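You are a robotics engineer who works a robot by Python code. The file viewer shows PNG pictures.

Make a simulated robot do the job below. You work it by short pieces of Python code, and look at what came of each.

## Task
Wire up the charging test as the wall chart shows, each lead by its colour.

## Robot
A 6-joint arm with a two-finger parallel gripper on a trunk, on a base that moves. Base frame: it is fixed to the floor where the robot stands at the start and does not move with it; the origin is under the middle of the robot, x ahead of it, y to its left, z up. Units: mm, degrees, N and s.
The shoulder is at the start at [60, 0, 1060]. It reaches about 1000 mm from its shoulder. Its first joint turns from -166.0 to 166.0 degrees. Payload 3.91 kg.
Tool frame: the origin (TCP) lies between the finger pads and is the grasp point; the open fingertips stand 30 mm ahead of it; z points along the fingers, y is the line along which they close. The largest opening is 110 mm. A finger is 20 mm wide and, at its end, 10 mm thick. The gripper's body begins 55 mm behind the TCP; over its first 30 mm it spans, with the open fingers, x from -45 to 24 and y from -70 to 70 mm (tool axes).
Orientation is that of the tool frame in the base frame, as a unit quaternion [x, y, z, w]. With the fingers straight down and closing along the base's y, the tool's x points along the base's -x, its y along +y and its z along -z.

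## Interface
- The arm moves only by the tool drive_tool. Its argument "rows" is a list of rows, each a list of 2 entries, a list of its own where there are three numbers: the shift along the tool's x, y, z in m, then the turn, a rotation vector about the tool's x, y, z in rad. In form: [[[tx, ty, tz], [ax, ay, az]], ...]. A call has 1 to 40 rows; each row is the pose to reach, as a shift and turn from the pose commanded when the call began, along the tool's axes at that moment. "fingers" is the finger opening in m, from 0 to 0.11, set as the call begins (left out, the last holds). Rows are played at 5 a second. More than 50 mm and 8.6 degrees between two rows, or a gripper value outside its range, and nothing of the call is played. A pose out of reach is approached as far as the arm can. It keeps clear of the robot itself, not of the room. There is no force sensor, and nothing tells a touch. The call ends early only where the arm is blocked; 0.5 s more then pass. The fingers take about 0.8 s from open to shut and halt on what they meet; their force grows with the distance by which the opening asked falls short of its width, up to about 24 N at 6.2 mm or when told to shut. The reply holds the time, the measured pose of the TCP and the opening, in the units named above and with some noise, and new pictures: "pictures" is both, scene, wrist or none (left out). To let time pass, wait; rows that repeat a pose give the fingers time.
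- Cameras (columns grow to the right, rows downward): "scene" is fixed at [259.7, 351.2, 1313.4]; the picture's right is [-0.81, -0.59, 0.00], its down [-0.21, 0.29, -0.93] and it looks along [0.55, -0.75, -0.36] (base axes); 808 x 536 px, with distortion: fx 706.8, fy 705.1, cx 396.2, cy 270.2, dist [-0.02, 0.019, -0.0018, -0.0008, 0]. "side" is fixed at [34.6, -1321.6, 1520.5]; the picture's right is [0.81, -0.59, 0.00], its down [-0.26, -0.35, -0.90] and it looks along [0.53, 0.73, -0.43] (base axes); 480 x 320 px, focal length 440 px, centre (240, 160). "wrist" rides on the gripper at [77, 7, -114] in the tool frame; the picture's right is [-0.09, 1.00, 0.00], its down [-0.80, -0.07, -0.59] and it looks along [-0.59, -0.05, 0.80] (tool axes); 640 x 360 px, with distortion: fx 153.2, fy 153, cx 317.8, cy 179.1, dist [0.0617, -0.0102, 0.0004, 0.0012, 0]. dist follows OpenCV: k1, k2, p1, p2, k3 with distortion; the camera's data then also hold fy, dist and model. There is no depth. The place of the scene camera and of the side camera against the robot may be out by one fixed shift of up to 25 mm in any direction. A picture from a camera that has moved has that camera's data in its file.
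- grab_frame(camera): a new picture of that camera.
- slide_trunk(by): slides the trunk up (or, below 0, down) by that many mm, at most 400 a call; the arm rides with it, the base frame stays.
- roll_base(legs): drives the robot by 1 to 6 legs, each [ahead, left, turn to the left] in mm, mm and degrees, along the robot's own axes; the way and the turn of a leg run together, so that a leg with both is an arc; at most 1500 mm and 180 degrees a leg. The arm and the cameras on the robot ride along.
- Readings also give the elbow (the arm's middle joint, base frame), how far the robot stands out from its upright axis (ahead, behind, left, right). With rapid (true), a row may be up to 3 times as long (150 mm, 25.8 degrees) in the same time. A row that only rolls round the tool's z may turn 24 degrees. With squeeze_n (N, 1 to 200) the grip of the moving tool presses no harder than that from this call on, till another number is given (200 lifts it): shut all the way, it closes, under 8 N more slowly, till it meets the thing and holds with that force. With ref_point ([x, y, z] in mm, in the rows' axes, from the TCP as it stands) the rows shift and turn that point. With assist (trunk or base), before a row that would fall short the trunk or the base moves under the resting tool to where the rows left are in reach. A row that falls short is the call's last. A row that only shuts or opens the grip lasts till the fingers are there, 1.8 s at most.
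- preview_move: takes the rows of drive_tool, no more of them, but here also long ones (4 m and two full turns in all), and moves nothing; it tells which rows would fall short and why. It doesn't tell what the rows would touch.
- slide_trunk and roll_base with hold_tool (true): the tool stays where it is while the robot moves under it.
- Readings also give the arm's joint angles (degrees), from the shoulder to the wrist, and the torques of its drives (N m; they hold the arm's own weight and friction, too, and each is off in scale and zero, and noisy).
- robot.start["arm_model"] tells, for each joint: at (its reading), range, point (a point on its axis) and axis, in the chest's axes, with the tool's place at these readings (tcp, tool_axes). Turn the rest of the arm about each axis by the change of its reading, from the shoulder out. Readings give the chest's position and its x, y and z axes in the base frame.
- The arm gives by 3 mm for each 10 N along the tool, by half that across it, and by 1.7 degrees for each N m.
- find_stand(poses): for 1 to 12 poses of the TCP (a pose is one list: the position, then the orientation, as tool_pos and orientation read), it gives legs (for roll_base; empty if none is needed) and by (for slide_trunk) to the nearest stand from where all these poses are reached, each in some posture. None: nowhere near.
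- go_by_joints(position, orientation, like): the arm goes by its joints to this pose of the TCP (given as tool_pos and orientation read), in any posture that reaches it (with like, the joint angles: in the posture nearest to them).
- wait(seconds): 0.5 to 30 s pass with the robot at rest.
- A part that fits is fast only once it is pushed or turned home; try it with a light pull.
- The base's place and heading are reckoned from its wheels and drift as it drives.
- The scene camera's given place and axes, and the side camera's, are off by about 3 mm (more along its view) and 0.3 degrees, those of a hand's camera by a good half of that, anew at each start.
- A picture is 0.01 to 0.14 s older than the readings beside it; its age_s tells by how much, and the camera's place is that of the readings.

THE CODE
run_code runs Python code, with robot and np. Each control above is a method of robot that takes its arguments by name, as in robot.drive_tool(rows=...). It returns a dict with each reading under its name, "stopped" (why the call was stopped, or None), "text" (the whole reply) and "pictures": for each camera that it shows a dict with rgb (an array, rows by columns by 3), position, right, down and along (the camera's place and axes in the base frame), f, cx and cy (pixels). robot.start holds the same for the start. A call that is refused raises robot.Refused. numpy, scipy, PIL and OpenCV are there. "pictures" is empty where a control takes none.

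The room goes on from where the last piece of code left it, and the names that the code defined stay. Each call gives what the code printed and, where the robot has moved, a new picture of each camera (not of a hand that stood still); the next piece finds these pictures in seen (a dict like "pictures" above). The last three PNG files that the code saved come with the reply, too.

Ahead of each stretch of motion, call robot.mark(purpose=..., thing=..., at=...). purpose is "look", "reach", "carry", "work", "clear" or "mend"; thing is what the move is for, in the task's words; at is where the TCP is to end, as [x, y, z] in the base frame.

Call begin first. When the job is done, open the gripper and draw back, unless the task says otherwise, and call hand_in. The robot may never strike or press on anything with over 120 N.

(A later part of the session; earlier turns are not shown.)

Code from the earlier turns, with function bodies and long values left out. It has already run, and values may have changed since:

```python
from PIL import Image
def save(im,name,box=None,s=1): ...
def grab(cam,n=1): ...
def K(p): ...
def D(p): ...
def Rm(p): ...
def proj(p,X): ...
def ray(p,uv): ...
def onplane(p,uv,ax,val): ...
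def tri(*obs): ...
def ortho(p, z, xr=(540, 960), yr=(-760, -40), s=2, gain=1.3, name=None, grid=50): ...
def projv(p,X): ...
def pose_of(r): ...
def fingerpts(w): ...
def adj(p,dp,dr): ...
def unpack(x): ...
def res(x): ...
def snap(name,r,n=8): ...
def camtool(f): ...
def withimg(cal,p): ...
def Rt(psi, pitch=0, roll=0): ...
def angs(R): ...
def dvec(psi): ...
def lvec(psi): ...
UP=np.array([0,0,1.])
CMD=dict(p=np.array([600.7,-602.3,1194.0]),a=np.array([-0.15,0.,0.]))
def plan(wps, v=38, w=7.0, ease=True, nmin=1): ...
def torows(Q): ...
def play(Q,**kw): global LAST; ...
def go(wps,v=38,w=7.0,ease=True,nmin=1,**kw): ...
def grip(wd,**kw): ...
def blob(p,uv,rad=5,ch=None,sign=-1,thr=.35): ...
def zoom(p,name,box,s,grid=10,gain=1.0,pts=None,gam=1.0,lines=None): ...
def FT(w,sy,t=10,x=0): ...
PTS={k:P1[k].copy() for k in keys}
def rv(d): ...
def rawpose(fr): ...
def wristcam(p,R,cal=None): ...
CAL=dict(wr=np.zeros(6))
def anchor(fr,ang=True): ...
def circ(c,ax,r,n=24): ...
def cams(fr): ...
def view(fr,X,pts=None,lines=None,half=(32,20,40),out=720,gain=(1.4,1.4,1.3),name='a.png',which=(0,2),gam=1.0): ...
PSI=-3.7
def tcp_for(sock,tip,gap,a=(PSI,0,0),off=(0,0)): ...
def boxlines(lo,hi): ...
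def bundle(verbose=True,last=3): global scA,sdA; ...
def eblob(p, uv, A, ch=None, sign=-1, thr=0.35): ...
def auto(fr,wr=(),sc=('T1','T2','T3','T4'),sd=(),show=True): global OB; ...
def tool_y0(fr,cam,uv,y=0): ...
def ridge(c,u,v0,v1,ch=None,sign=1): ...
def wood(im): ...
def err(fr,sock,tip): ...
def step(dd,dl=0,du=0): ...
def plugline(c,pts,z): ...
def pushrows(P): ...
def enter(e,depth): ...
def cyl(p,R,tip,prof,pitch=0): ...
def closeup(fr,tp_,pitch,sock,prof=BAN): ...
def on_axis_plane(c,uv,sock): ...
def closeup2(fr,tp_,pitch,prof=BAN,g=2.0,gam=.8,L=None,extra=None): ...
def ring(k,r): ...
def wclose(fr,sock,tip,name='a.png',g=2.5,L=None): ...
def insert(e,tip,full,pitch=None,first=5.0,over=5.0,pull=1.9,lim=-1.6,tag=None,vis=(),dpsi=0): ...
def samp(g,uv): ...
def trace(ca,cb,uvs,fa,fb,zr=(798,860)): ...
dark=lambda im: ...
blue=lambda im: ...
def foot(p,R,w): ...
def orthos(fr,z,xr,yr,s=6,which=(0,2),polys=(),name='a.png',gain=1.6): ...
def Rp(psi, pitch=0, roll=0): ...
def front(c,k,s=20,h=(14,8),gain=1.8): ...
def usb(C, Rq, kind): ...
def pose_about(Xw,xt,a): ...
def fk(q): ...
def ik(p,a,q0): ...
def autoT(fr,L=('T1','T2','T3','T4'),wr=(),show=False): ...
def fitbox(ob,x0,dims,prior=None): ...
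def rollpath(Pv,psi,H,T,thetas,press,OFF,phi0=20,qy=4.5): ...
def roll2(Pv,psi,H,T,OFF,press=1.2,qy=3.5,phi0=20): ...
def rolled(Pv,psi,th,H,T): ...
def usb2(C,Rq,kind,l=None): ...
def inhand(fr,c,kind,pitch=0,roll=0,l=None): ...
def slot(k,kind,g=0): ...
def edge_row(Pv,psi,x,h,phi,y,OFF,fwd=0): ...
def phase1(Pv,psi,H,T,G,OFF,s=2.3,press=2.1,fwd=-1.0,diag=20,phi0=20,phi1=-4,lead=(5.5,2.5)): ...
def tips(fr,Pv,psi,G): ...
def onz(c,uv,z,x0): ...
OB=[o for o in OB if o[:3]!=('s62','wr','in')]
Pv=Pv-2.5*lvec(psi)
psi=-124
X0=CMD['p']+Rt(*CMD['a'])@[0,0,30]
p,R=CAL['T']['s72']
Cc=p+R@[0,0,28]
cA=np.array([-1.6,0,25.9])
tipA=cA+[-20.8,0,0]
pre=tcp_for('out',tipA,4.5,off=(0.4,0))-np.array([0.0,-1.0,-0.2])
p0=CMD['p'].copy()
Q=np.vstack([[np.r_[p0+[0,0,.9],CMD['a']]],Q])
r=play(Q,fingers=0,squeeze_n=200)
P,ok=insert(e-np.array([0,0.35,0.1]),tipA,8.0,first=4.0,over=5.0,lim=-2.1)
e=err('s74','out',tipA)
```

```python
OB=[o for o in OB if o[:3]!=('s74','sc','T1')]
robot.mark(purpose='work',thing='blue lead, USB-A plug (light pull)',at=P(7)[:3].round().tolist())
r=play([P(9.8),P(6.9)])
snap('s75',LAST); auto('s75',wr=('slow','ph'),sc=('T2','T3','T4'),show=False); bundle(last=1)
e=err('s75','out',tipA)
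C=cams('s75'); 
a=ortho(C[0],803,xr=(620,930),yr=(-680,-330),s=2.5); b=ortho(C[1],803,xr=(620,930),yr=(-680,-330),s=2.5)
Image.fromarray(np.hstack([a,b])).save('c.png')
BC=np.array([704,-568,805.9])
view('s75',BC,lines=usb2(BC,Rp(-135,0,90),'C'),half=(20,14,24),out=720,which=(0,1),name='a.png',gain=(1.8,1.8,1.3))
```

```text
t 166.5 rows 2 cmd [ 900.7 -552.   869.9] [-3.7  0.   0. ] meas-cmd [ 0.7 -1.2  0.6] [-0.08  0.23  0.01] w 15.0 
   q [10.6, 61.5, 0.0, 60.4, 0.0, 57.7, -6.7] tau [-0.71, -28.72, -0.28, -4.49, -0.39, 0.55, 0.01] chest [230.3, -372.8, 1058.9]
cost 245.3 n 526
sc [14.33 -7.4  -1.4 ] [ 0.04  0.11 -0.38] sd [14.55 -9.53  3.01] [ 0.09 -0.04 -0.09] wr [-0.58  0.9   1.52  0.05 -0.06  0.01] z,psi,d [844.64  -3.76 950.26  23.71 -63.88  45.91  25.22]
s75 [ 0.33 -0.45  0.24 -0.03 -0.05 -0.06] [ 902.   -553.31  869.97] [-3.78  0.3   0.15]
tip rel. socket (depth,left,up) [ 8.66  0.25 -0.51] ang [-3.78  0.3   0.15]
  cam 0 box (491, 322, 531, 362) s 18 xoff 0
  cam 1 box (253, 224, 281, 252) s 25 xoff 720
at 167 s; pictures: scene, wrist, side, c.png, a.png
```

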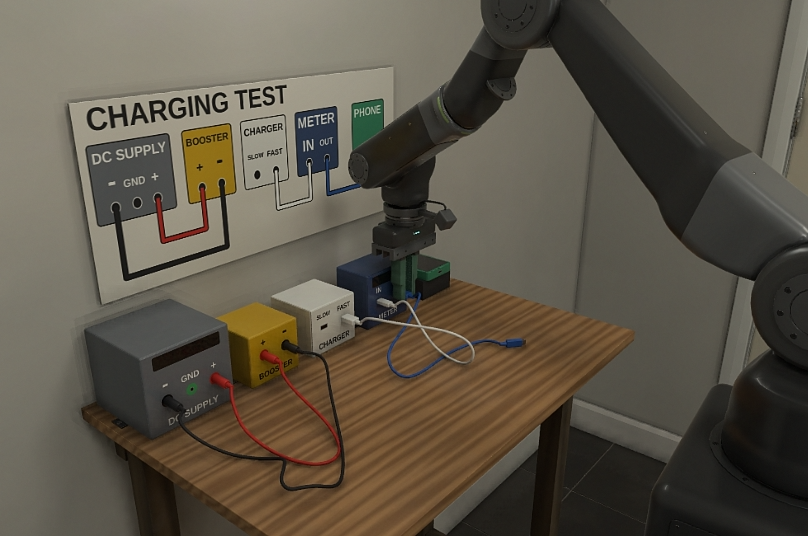

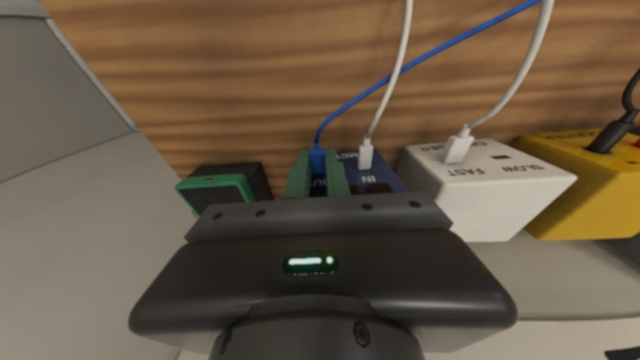

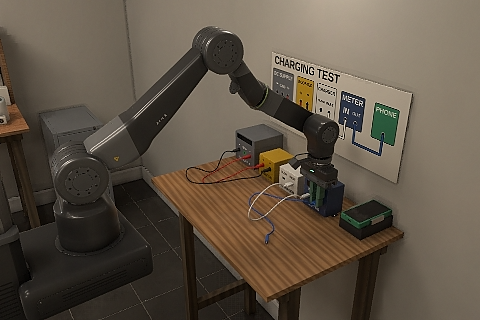

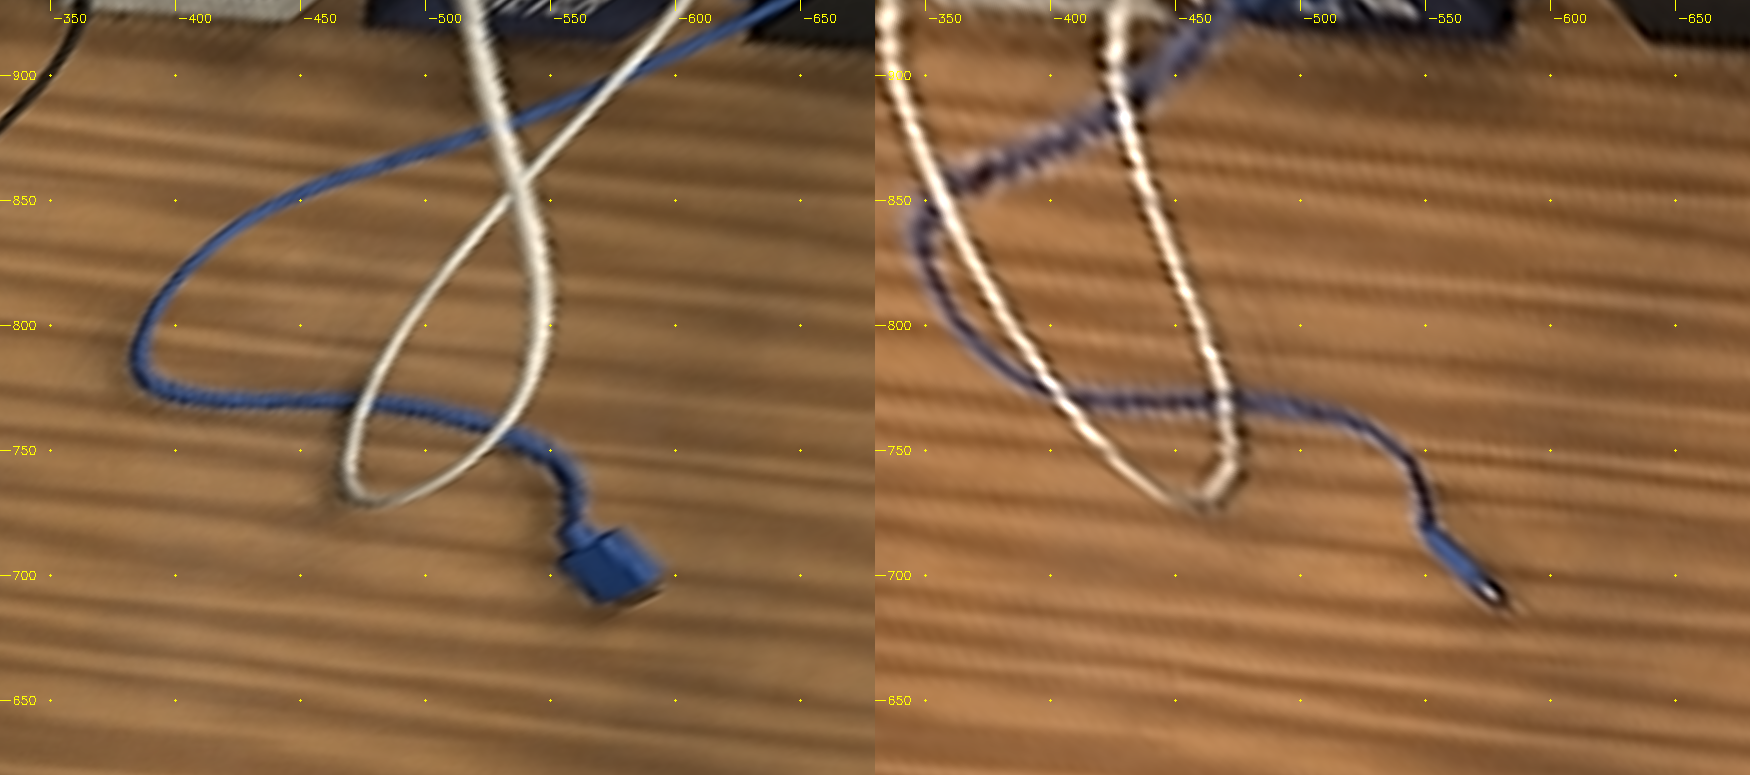

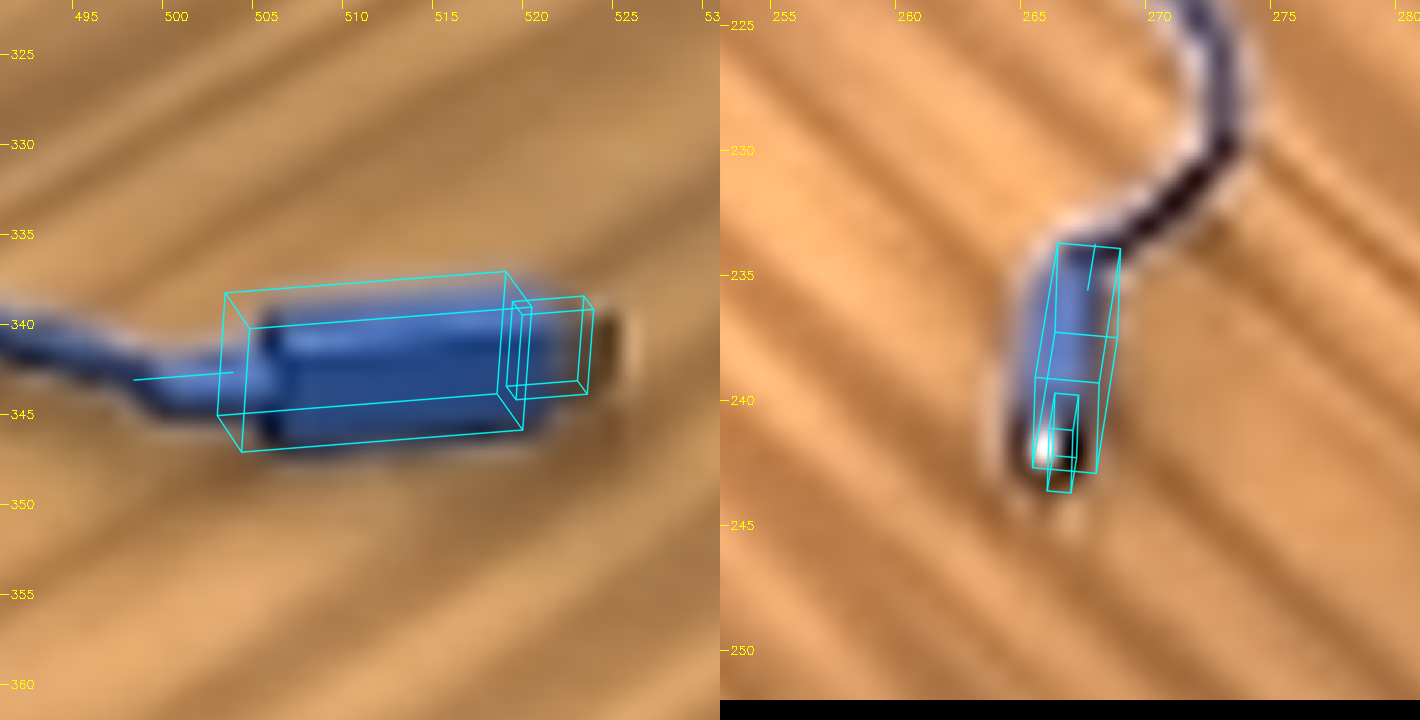

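```python
psi=-134; BC=np.array([701.2,-568.9,805.9]); H,T=12.7,7.4; G=13.2
Pv=np.r_[BC[:2],799.5]-3.6*lvec(psi); OFF=np.array([0.2,-2.0,0.0])
q=edge_row(Pv,psi,-2.5,H+8,15,-G/2-10,OFF,fwd=-2)
print(q)
p0=P(8.2)[:3]
robot.mark(purpose='clear',thing='blue lead, USB-A plug',at=(p0+[-2,0,22]).round().tolist())
r=play([P(8.2),P(8.2)],fingers=0.021)
robot.mark(purpose='reach',thing='blue lead, USB-C plug',at=q[:3].round().tolist())
Q=plan([(p0+[-2,0,20],PSI),([876,-565,912],-18),([790,-585,905],(-76,0,7)),(q[:3]+[7,-2,18],(-128,0,14)),(q[:3],q[3:])],v=38,w=7.9)
r=play(Q)
snap('s76',r); auto('s76',sc=('T1','T2','T3','T4'),show=False); bundle(last=1)
view('s76',BC,lines=usb2(BC,Rp(psi,0,90),'C'),half=(18,11,24),out=600,which=(0,1,2),name='a.png',gain=(1.8,1.8,1.8))
view('s76',PTS['out']-10*dvec(PSI),half=(18,14,24),out=720,which=(0,1),name='b.png',gain=(1.9,1.9,1))
tips('s76',Pv,psi,G); print(CAL['T']['s76'][0]-CMD['p'])
```

```text
[ 707.54683734 -570.44188015  853.47417094 -134.            0.           15.        ]
t 167.8 rows 2 cmd [ 902.  -552.1  869.9] [-3.7  0.   0. ] meas-cmd [-2.4 -1.2  0.8] [-0.08  0.23  0.01] w 21.2 
   q [10.7, 61.5, 0.0, 60.4, 0.0, 57.8, -6.7] tau [-0.88, -28.97, 0.06, -6.03, -0.77, -0.04, 0.03] chest [229.9, -372.6, 1059.0]
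t 172.2 rows 20 cmd [ 707.5 -570.4  853.5] [-134.    0.   15.] meas-cmd [ 0.7 -2.1  0. ] [-0.04  0.19  0.16] w 21.2 
   q [16.1, 47.3, 0.0, 110.5, -39.7, 11.4, 156.3] tau [-1.65, -21.01, -0.19, -2.0, -0.32, -0.29, 0.04] chest [228.7, -372.7, 1060.2]
 skip sc T2
 skip sc T3
cost 246.3 n 528
sc [14.37 -7.38 -1.47] [ 0.04  0.11 -0.39] sd [14.55 -9.52  2.99] [ 0.09 -0.04 -0.09] wr [-0.56  0.9   1.51  0.05 -0.06  0.01] z,psi,d [844.65  -3.76 950.26  23.72 -63.88  45.91  25.22]
s76 [ 0.15  0.18 -0.26  0.    0.03  0.03] [ 706.97 -573.04  852.82] [-133.95    0.24   15.33]
  cam 0 box (495, 324, 531, 360) s 16 xoff 0
  cam 1 box (255, 227, 277, 249) s 27 xoff 576
  cam 2 box (276, 129, 324, 177) s 12 xoff 1170
  cam 0 box (383, 274, 419, 310) s 20 xoff 0
  cam 1 box (302, 187, 330, 215) s 25 xoff 720
tips (x right of pivot,h) Lout,Lin,Rin,Rout [[-34.6, 28.8], [-24.9, 26.1], [-12.2, 22.6], [-2.6, 20.0]]
[-0.57512987 -2.60192891 -0.6519004 ]
at 172 s; pictures: scene, wrist, side, a.png, b.png
```

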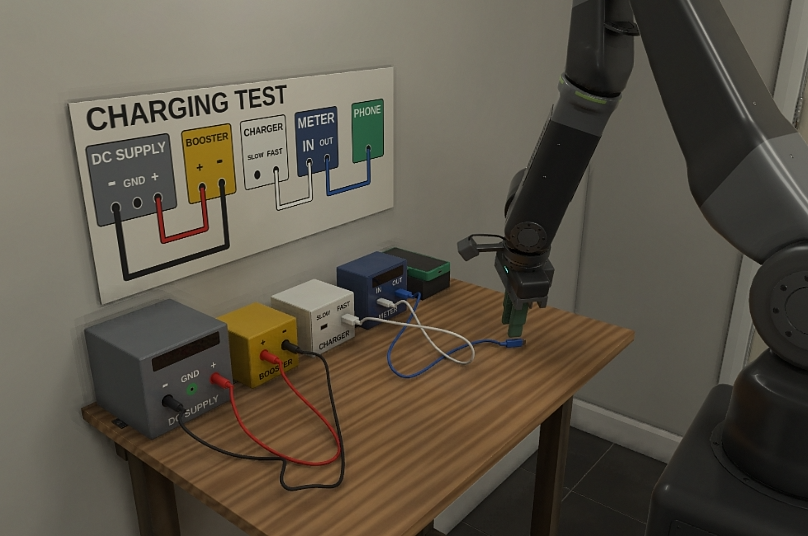

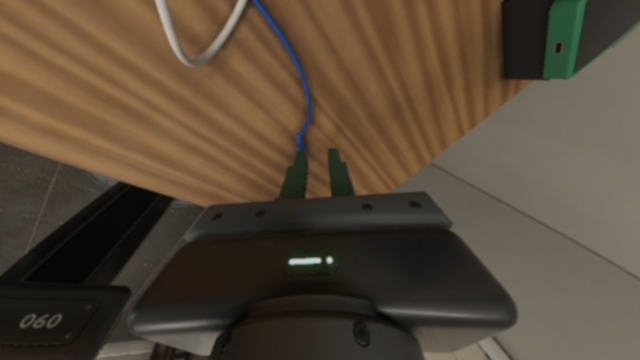

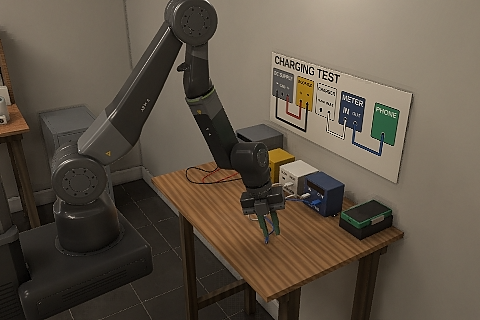

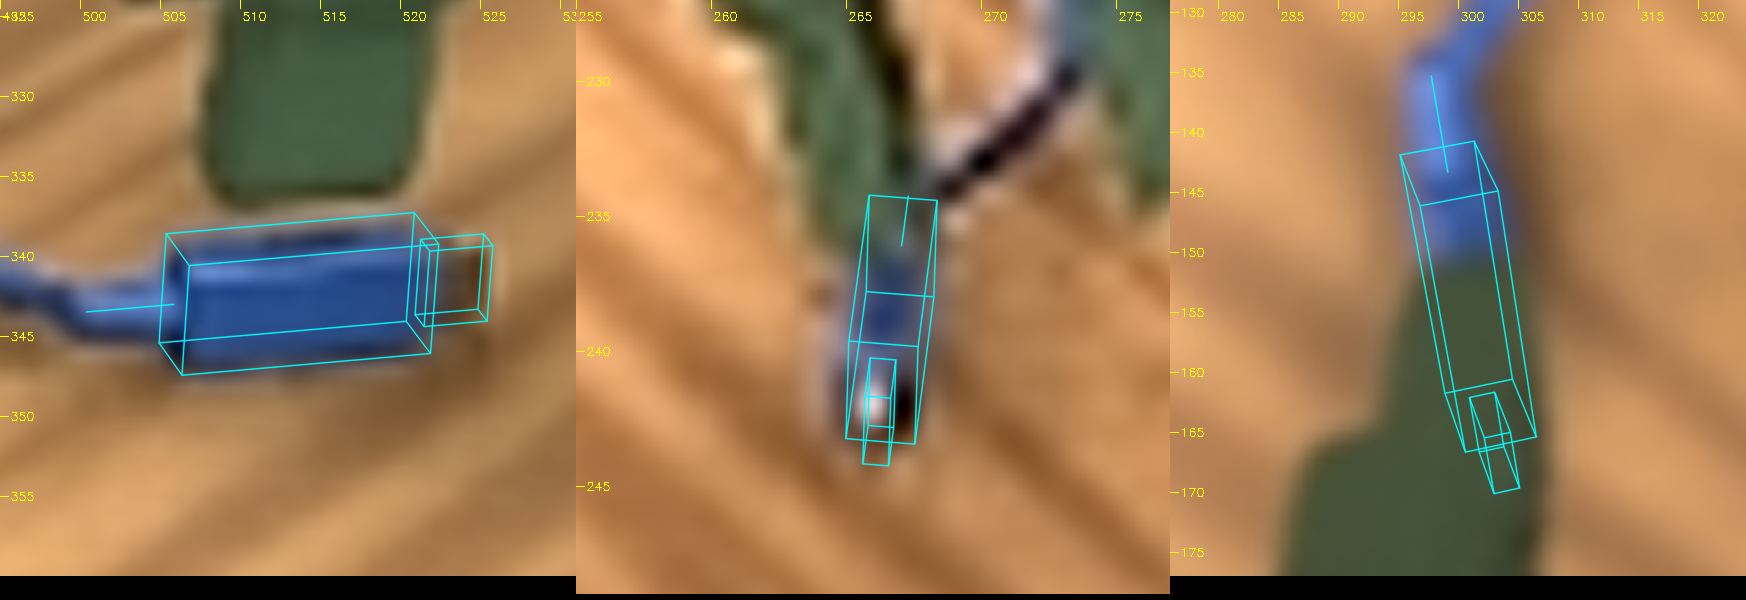

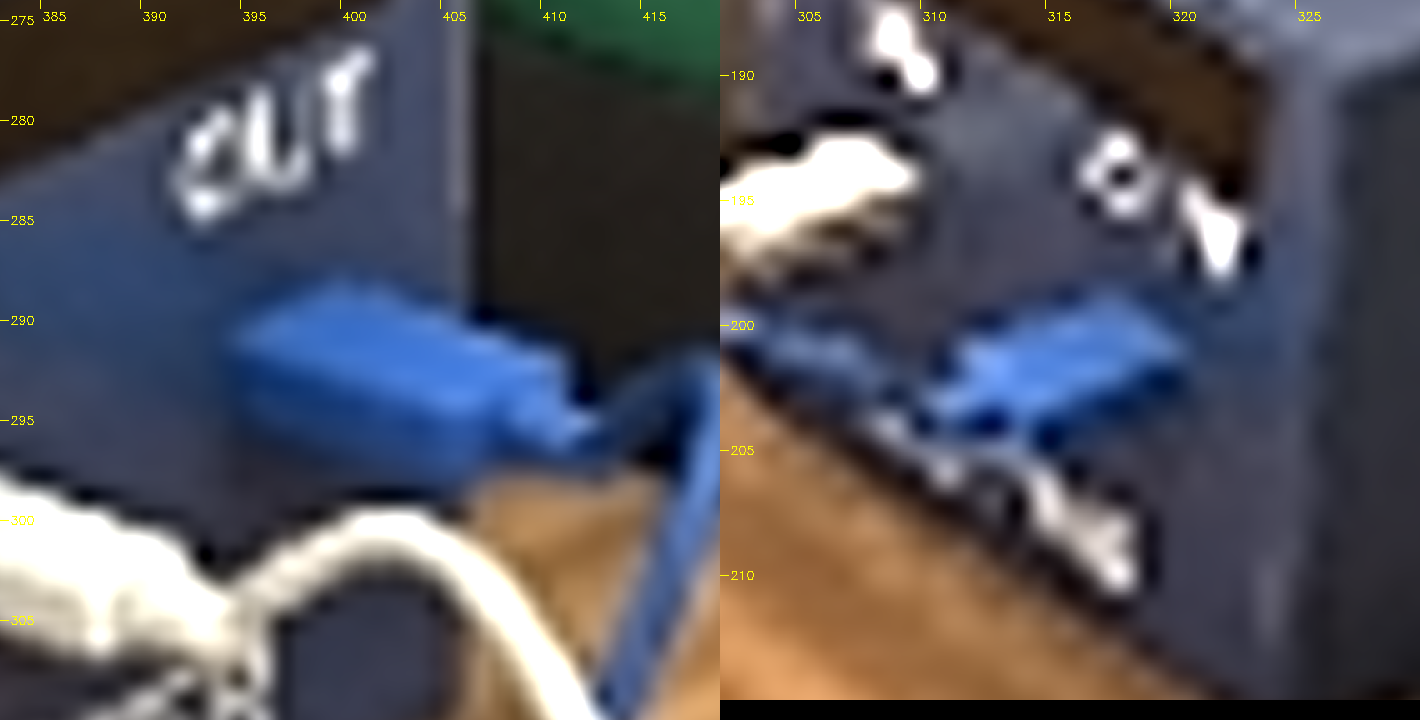

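```python
Pv=Pv+0.3*lvec(psi); OFF=np.array([-0.2,-2.3,-0.2]); yo=-G/2-10; s=2.4; pr=2.5; fw=-2.0
Q=[edge_row(Pv,psi,-s,H+dh,15,yo,OFF,fw) for dh in (5,2.2,-0.3,-pr)]
for th in (7.5,15):
    t=np.radians(th); Q.append(edge_row(Pv,psi,H*np.sin(t)-s*np.cos(t),H*np.cos(t)+s*np.sin(t)-pr,15,yo,OFF,fw))
yc=yo+T-s; r_=np.hypot(H,T)
for x,h,ph in ((-2,12.05,14),(0,12.2,11.5),(1.7,12.2,8),(3.4,12.15,4),(5,12.0,0)): Q.append(edge_row(Pv,psi,x,h,ph,yc,OFF,fw))
print(np.round(Q,1))
robot.mark(purpose='work',thing='blue lead, USB-C plug (roll it flat)',at=Q[-1][:3].round().tolist())
r=play(Q,fingers=G/1000)
snap('s77',r); auto('s77',sc=('T1','T4'),show=False); bundle(last=1)
tips('s77',Pv,psi,G); print(CAL['T']['s77'][0]-CMD['p'])
Cc,Rq=rolled(Pv,psi,50,12.4,7.2)
view('s77',Cc,lines=usb2(Cc,Rq,'C'),half=(16,11,24),out=600,which=(0,1,2),name='a.png',gain=(1.8,1.8,2.2))
view('s77',Cc,half=(16,11,24),out=600,which=(0,1,2),name='b.png',gain=(1.8,1.8,2.2))
```

```text
[[ 708.1 -570.3  850.7 -134.     0.    15. ]
 [ 708.1 -570.3  847.9 -134.     0.    15. ]
 [ 708.1 -570.3  845.4 -134.     0.    15. ]
 [ 708.1 -570.3  843.2 -134.     0.    15. ]
 [ 706.9 -569.1  843.4 -134.     0.    15. ]
 [ 705.7 -567.9  843.4 -134.     0.    15. ]
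 [ 704.7 -567.   843.7 -134.     0.    14. ]
 [ 704.3 -566.6  843.6 -134.     0.    11.5]
 [ 704.5 -566.8  843.2 -134.     0.     8. ]
 [ 704.8 -567.1  842.6 -134.     0.     4. ]
 [ 705.2 -567.5  841.7 -134.     0.     0. ]]
t 174.9 rows 11 cmd [ 705.2 -567.5  841.7] [-134.    0.    0.] meas-cmd [-0.7 -0.9  1.4] [ 0.16  0.06 -0.15] w 12.9 
   q [17.1, 49.9, 0.0, 96.3, -0.1, 34.0, 117.0] tau [-0.84, -22.36, 0.14, -2.58, -0.29, -0.16, -0.04] chest [228.8, -372.7, 1060.2]
cost 256.9 n 530
sc [14.4  -7.35 -1.69] [ 0.03  0.1  -0.39] sd [14.5  -9.51  2.84] [ 0.09 -0.05 -0.08] wr [-0.52  0.9   1.5   0.05 -0.07  0.01] z,psi,d [844.68  -3.76 950.23  23.76 -63.89  45.91  25.22]
s77 [ 0.66 -0.06  0.8   0.07  0.08  0.04] [ 704.36 -568.75  843.14] [-133.82    0.05   -0.11]
  big ('s77', 'sc', 'T1') [-0.1   0.97]
tips (x right of pivot,h) Lout,Lin,Rin,Rout [[-22.0, 13.6], [-12.0, 13.6], [1.2, 13.7], [11.2, 13.7]]
[-0.79922081 -1.2989843   1.44303715]
  cam 0 box (498, 327, 530, 359) s 18 xoff 0
  cam 1 box (253, 227, 275, 249) s 27 xoff 576
  cam 2 box (286, 132, 334, 180) s 12 xoff 1170
  cam 0 box (498, 327, 530, 359) s 18 xoff 0
  cam 1 box (253, 227, 275, 249) s 27 xoff 576
  cam 2 box (286, 132, 334, 180) s 12 xoff 1170
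at 175 s; pictures: scene, wrist, side, a.png, b.png
```

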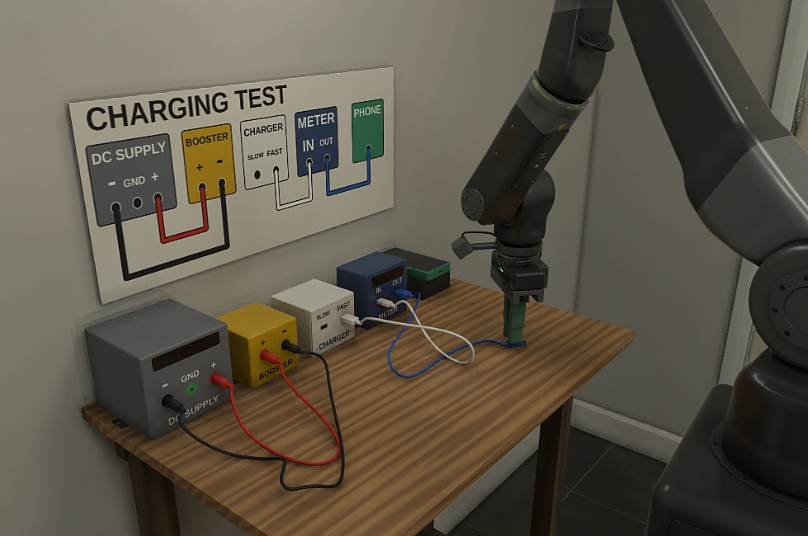

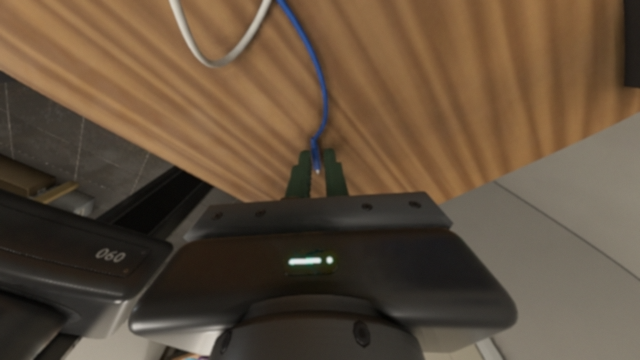

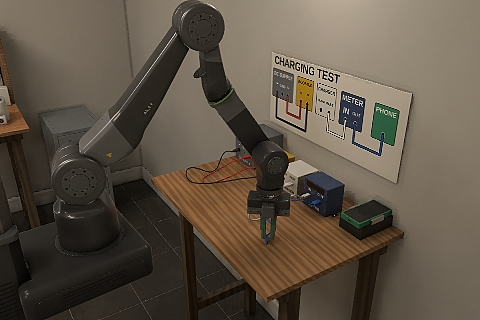

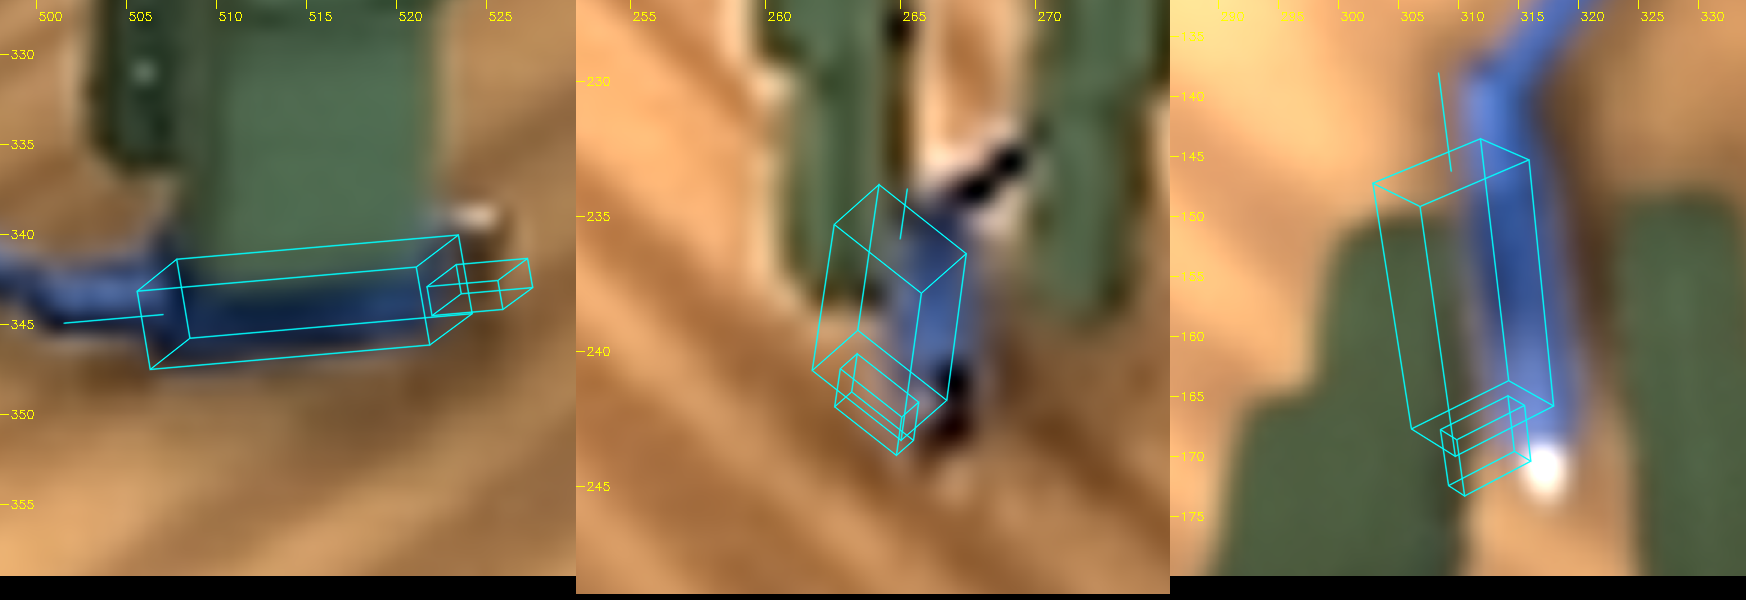

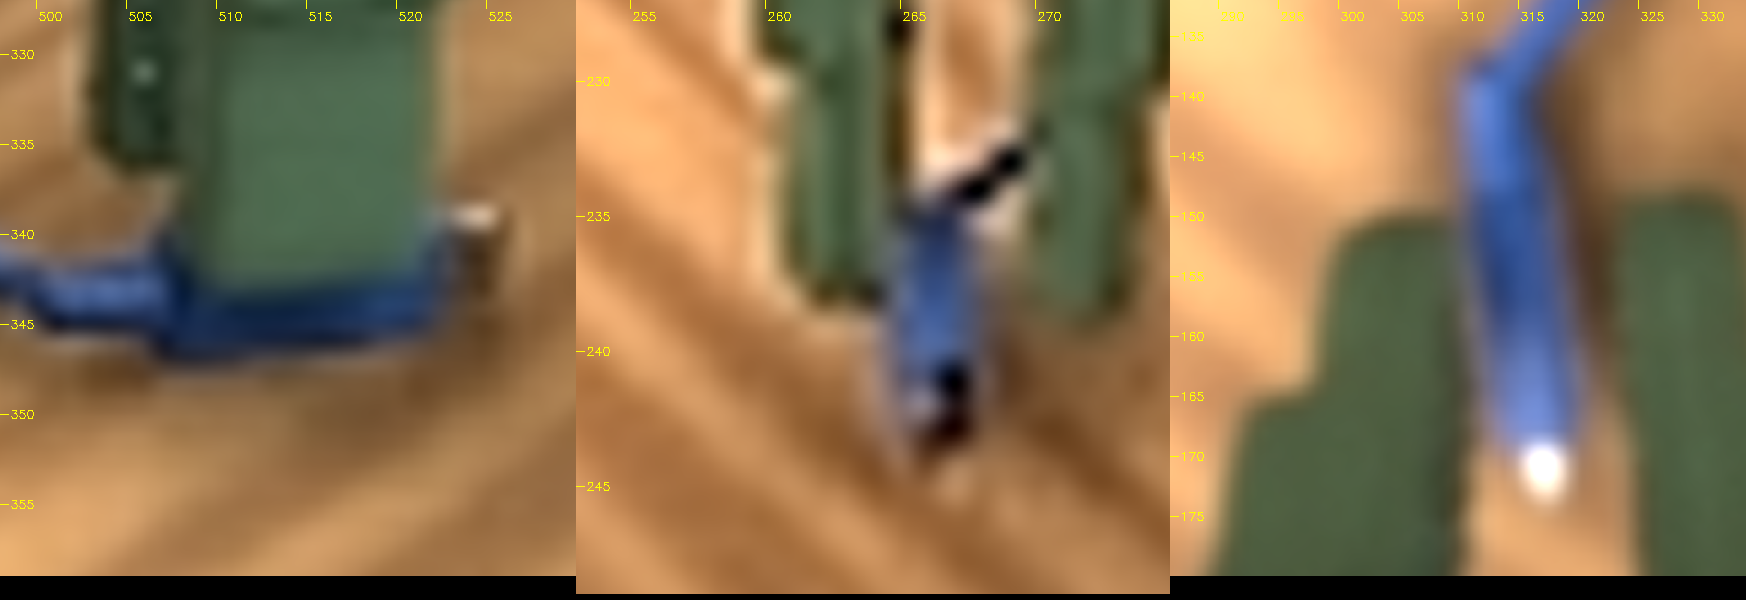

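```python
OB=[o for o in OB if o[0]!='s77']
psi=-131; p0=CMD['p'].copy(); pg=p0-2.8*lvec(psi); pg[2]=832.5
robot.mark(purpose='mend',thing='blue lead, USB-C plug (turn it for rolling)',at=pg.round().tolist())
r=play([np.r_[p0-1.2*lvec(psi)+UP*1.8,-133,0,0],np.r_[p0-2.8*lvec(psi)+UP*1.0,-131.5,0,0],np.r_[pg+UP*5,psi,0,0],np.r_[pg,psi,0,0]])
r=grip(0,squeeze_n=200)
pd=np.array([725,-625,832.7])
robot.mark(purpose='mend',thing='blue lead, USB-C plug (turn it for rolling)',at=pd.round().tolist())
r=go([(pg+[1,-6,4],-127),((pg+pd)/2+[-2,0,6],-108),(pd+[0,2,3.5],-90),(pd,-88)],v=16,w=7.5)
snap('s78',r); auto('s78',sc=('T1','T2','T3','T4'),show=False); bundle(last=1)
p,R=CAL['T']['s78']; psi=-88
BC=p+R@[0.5,0,26.5]; BC[2]=805.9
view('s78',BC,lines=usb2(BC,Rp(psi,0,90),'C'),half=(18,11,24),out=600,which=(0,1,2),name='a.png',gain=(1.8,1.8,1.8))
```

```text
t 176.3 rows 4 cmd [ 703.  -565.6  832.5] [-131.    0.    0.] meas-cmd [-0.1 -1.1 -0.5] [ 0.13  0.21 -0.1 ] w 12.9 
   q [16.9, 51.0, 0.0, 96.9, -0.4, 32.1, 114.5] tau [-0.78, -22.47, 0.14, -2.73, -0.42, -0.02, 0.01] chest [228.9, -372.7, 1060.2]
t 177.1 rows 1 cmd [ 703.  -565.6  832.5] [-131.    0.    0.] meas-cmd [-0.6 -1.4 -0.2] [ 0.13  0.21 -0.1 ] w 6.3 
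   q [16.9, 51.0, 0.0, 96.9, -0.4, 32.2, 114.4] tau [-1.09, -22.87, 0.06, -2.94, -0.46, 0.0, 0.0] chest [228.9, -372.7, 1060.2]
t 179.7 rows 8 cmd [ 725.  -625.   832.7] [-88.   0.   0.] meas-cmd [ 0.1 -1.4  0.4] [ 0.11 -0.16  0.17] w 6.3 
   q [22.8, 53.8, 0.0, 88.2, 0.3, 37.8, 65.0] tau [-0.87, -24.27, 0.14, -3.76, -0.61, 0.07, 0.05] chest [229.0, -372.9, 1060.2]
cost 247.9 n 532
sc [14.41 -7.35 -1.47] [ 0.04  0.11 -0.39] sd [14.54 -9.51  2.99] [ 0.09 -0.04 -0.09] wr [-0.56  0.9   1.51  0.05 -0.06  0.01] z,psi,d [844.65  -3.76 950.26  23.73 -63.88  45.92  25.22]
s78 [ 0.5   0.22  0.22 -0.    0.    0.01] [ 725.17 -627.1   833.11] [-87.86  -0.16   0.33]
  cam 0 box (498, 307, 534, 343) s 16 xoff 0
  cam 1 box (276, 234, 298, 256) s 27 xoff 576
  cam 2 box (293, 134, 341, 182) s 12 xoff 1170
at 180 s; pictures: scene, wrist, side, a.png
```

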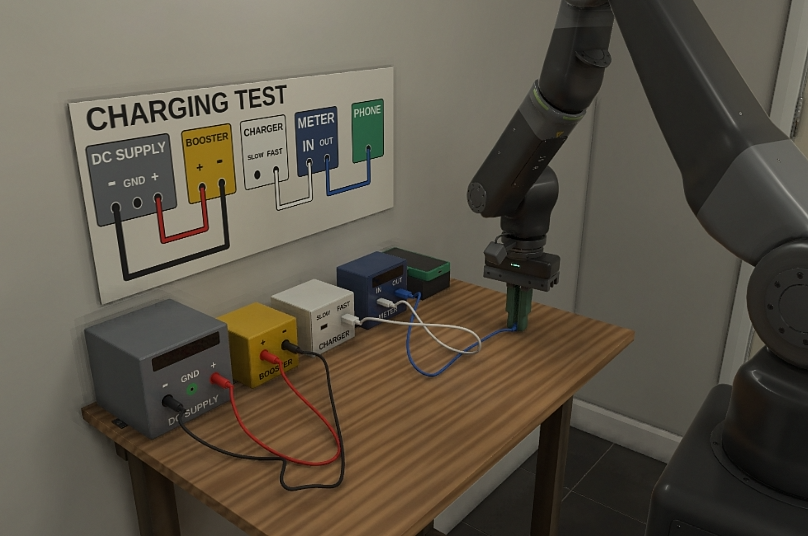

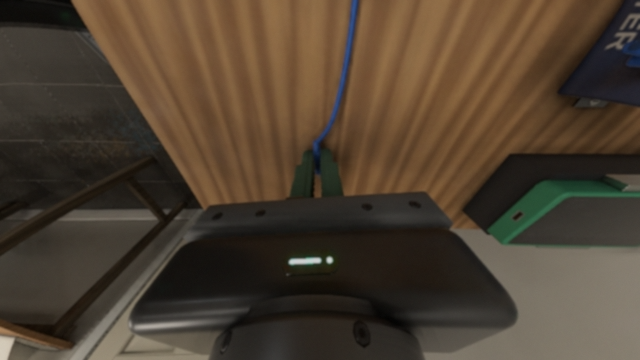

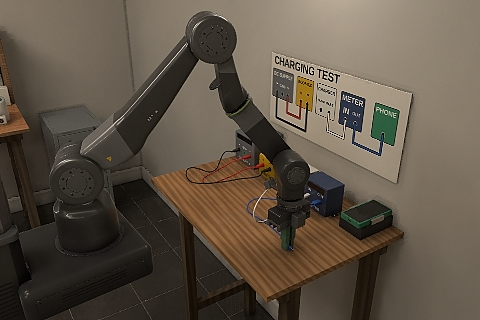

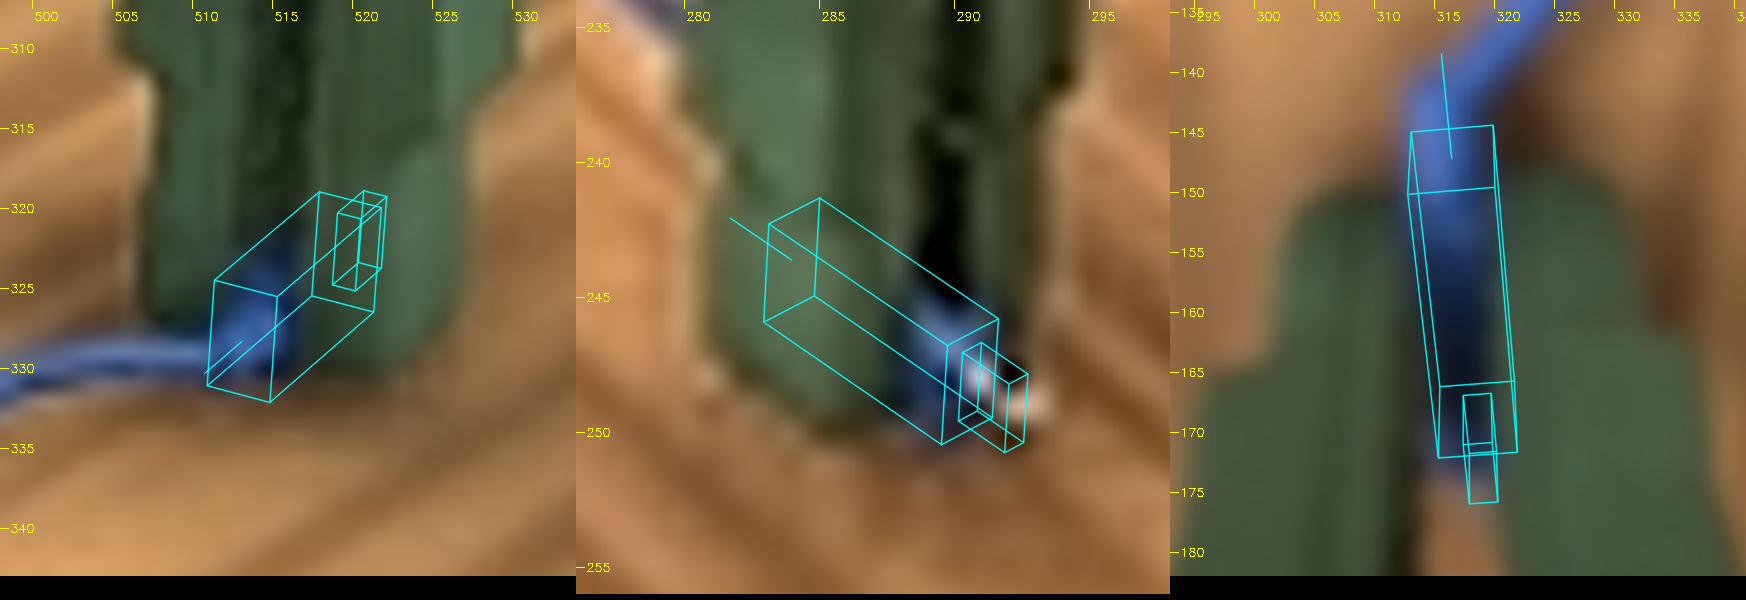

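```python
BC=p+R@[-1.8,0,26.5]; BC[2]=805.9; H,T=12.6,7.1
Pv=np.r_[BC[:2],799.5]-3.5*lvec(psi); OFF=np.array([0.2,-2.0,0.2])
q=edge_row(Pv,psi,-2.5,H+5,17,-G/2-10,OFF,fwd=-1.5)
p0=CMD['p'].copy()
Q=np.vstack([[np.r_[p0,CMD['a']]]*2,plan([(p0+[0,0,12],(psi,0,1)),((p0+q[:3])/2+[0,0,8.5],(psi,0,9)),(q[:3],q[3:])],v=8,w=6,ease=False)])
for qq in Q:
    Rr=Rt(*qq[3:]); print(qq.round(1),np.round([(-(qq[:3]+OFF+Rr@[0,y,30]-Pv)@lvec(psi),(qq[:3]+OFF+Rr@[0,y,30]-Pv)[2]) for y in (G/2,-G/2,-G/2-10)],1).tolist())
robot.mark(purpose='mend',thing='blue lead, USB-C plug (roll it flat)',at=q[:3].round().tolist())
r=play(Q,fingers=G/1000)
snap('s79',r); auto('s79',sc=('T1','T2','T3','T4'),show=False); bundle(last=1)
view('s79',BC,lines=usb2(BC,Rp(psi,0,90),'C'),half=(18,11,24),out=600,which=(0,1,2),name='a.png',gain=(1.8,1.8,1.8))
tips('s79',Pv,psi,G); print(CAL['T']['s79'][0]-CMD['p'])
```

```text
[ 725.  -625.   832.7  -88.     0.     0. ] [[-10.0, 3.4], [3.2, 3.4], [13.2, 3.4]]
[ 725.  -625.   832.7  -88.     0.     0. ] [[-10.0, 3.4], [3.2, 3.4], [13.2, 3.4]]
[ 725.  -625.   839.5  -88.     0.     0.3] [[-10.1, 10.2], [3.1, 10.1], [13.1, 10.1]]
[ 725.2 -625.   846.2  -88.     0.     1.8] [[-11.2, 17.1], [2.0, 16.7], [12.0, 16.4]]
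[ 727.3 -625.   849.5  -88.     0.     6.9] [[-15.8, 21.2], [-2.7, 19.7], [7.3, 18.5]]
[ 729.3 -625.1  850.3  -88.     0.    11.9] [[-20.3, 23.0], [-7.4, 20.3], [2.4, 18.2]]
[ 731.2 -625.1  850.4  -88.     0.    17. ] [[-24.7, 24.4], [-12.1, 20.5], [-2.5, 17.6]]
t 181.9 rows 7 cmd [ 731.2 -625.1  850.4] [-88.   0.  17.] meas-cmd [-0.5 -1.2 -0.3] [0.08 0.31 0.08] w 13.4 
   q [26.0, 49.4, 0.0, 93.4, 19.8, 23.1, 44.7] tau [-0.09, -23.78, 0.12, -3.26, -0.27, -0.13, -0.02] chest [228.7, -373.1, 1060.2]
cost 249.2 n 536
sc [14.42 -7.33 -1.51] [ 0.04  0.11 -0.39] sd [14.51 -9.51  2.94] [ 0.09 -0.04 -0.09] wr [-0.55  0.91  1.51  0.05 -0.06  0.01] z,psi,d [844.65  -3.77 950.26  23.73 -63.88  45.92  25.22]
s79 [ 0.04 -0.09  0.41  0.    0.03  0.02] [ 730.61 -627.14  850.37] [-87.82   0.23  17.12]
  cam 0 box (498, 306, 534, 342) s 16 xoff 0
  cam 1 box (276, 235, 298, 257) s 27 xoff 576
  cam 2 box (277, 131, 325, 179) s 12 xoff 1170
tips (x right of pivot,h) Lout,Lin,Rin,Rout [[-33.5, 27.1], [-23.9, 24.1], [-11.3, 20.3], [-1.8, 17.3]]
[-0.61909898 -2.02580384 -0.07142773]
at 182 s; pictures: scene, wrist, side, a.png
```

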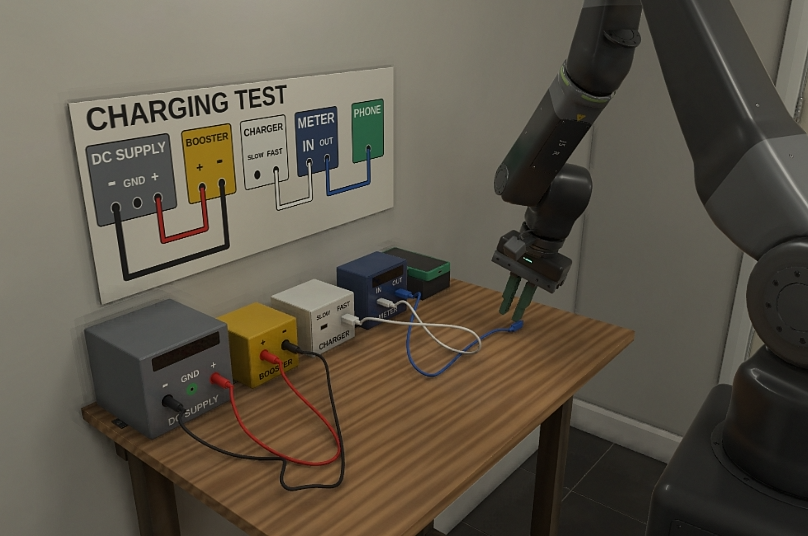

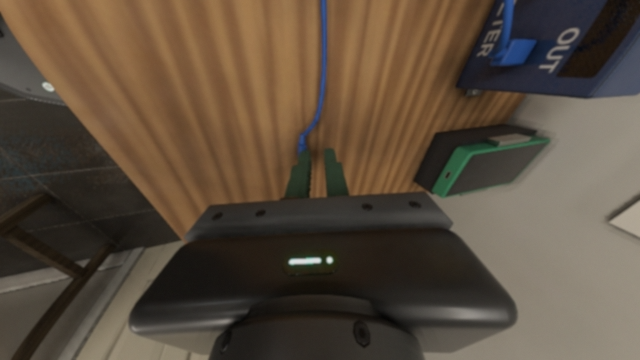

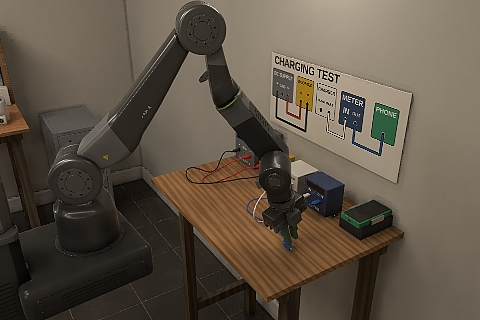

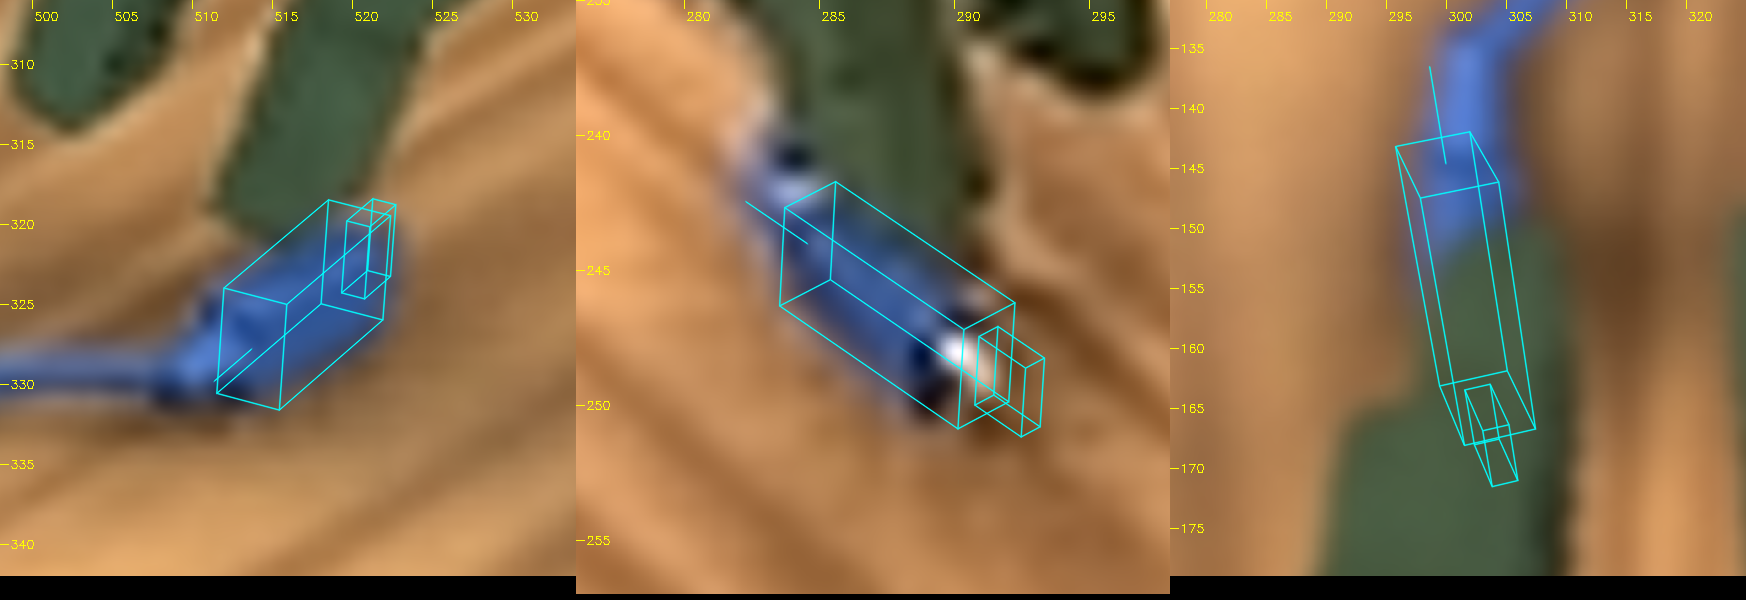

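```python
BC=np.array([724.9,-627.2,805.9]); ps=-98
view('s79',BC,lines=usb2(BC,Rp(ps,0,90),'C'),half=(14,9,20),out=600,which=(0,1,2),name='a.png',gain=(1.8,1.8,1.8))
view('s79',BC,half=(14,9,20),out=600,which=(0,1,2),name='b.png',gain=(1.8,1.8,1.8))
```

```text
cam 0 box (502, 311, 530, 339) s 21 xoff 0
  cam 1 box (278, 237, 296, 255) s 33 xoff 588
  cam 2 box (281, 133, 321, 173) s 15 xoff 1182
  cam 0 box (502, 311, 530, 339) s 21 xoff 0
  cam 1 box (278, 237, 296, 255) s 33 xoff 588
  cam 2 box (281, 133, 321, 173) s 15 xoff 1182
at 182 s; pictures: a.png, b.png
```

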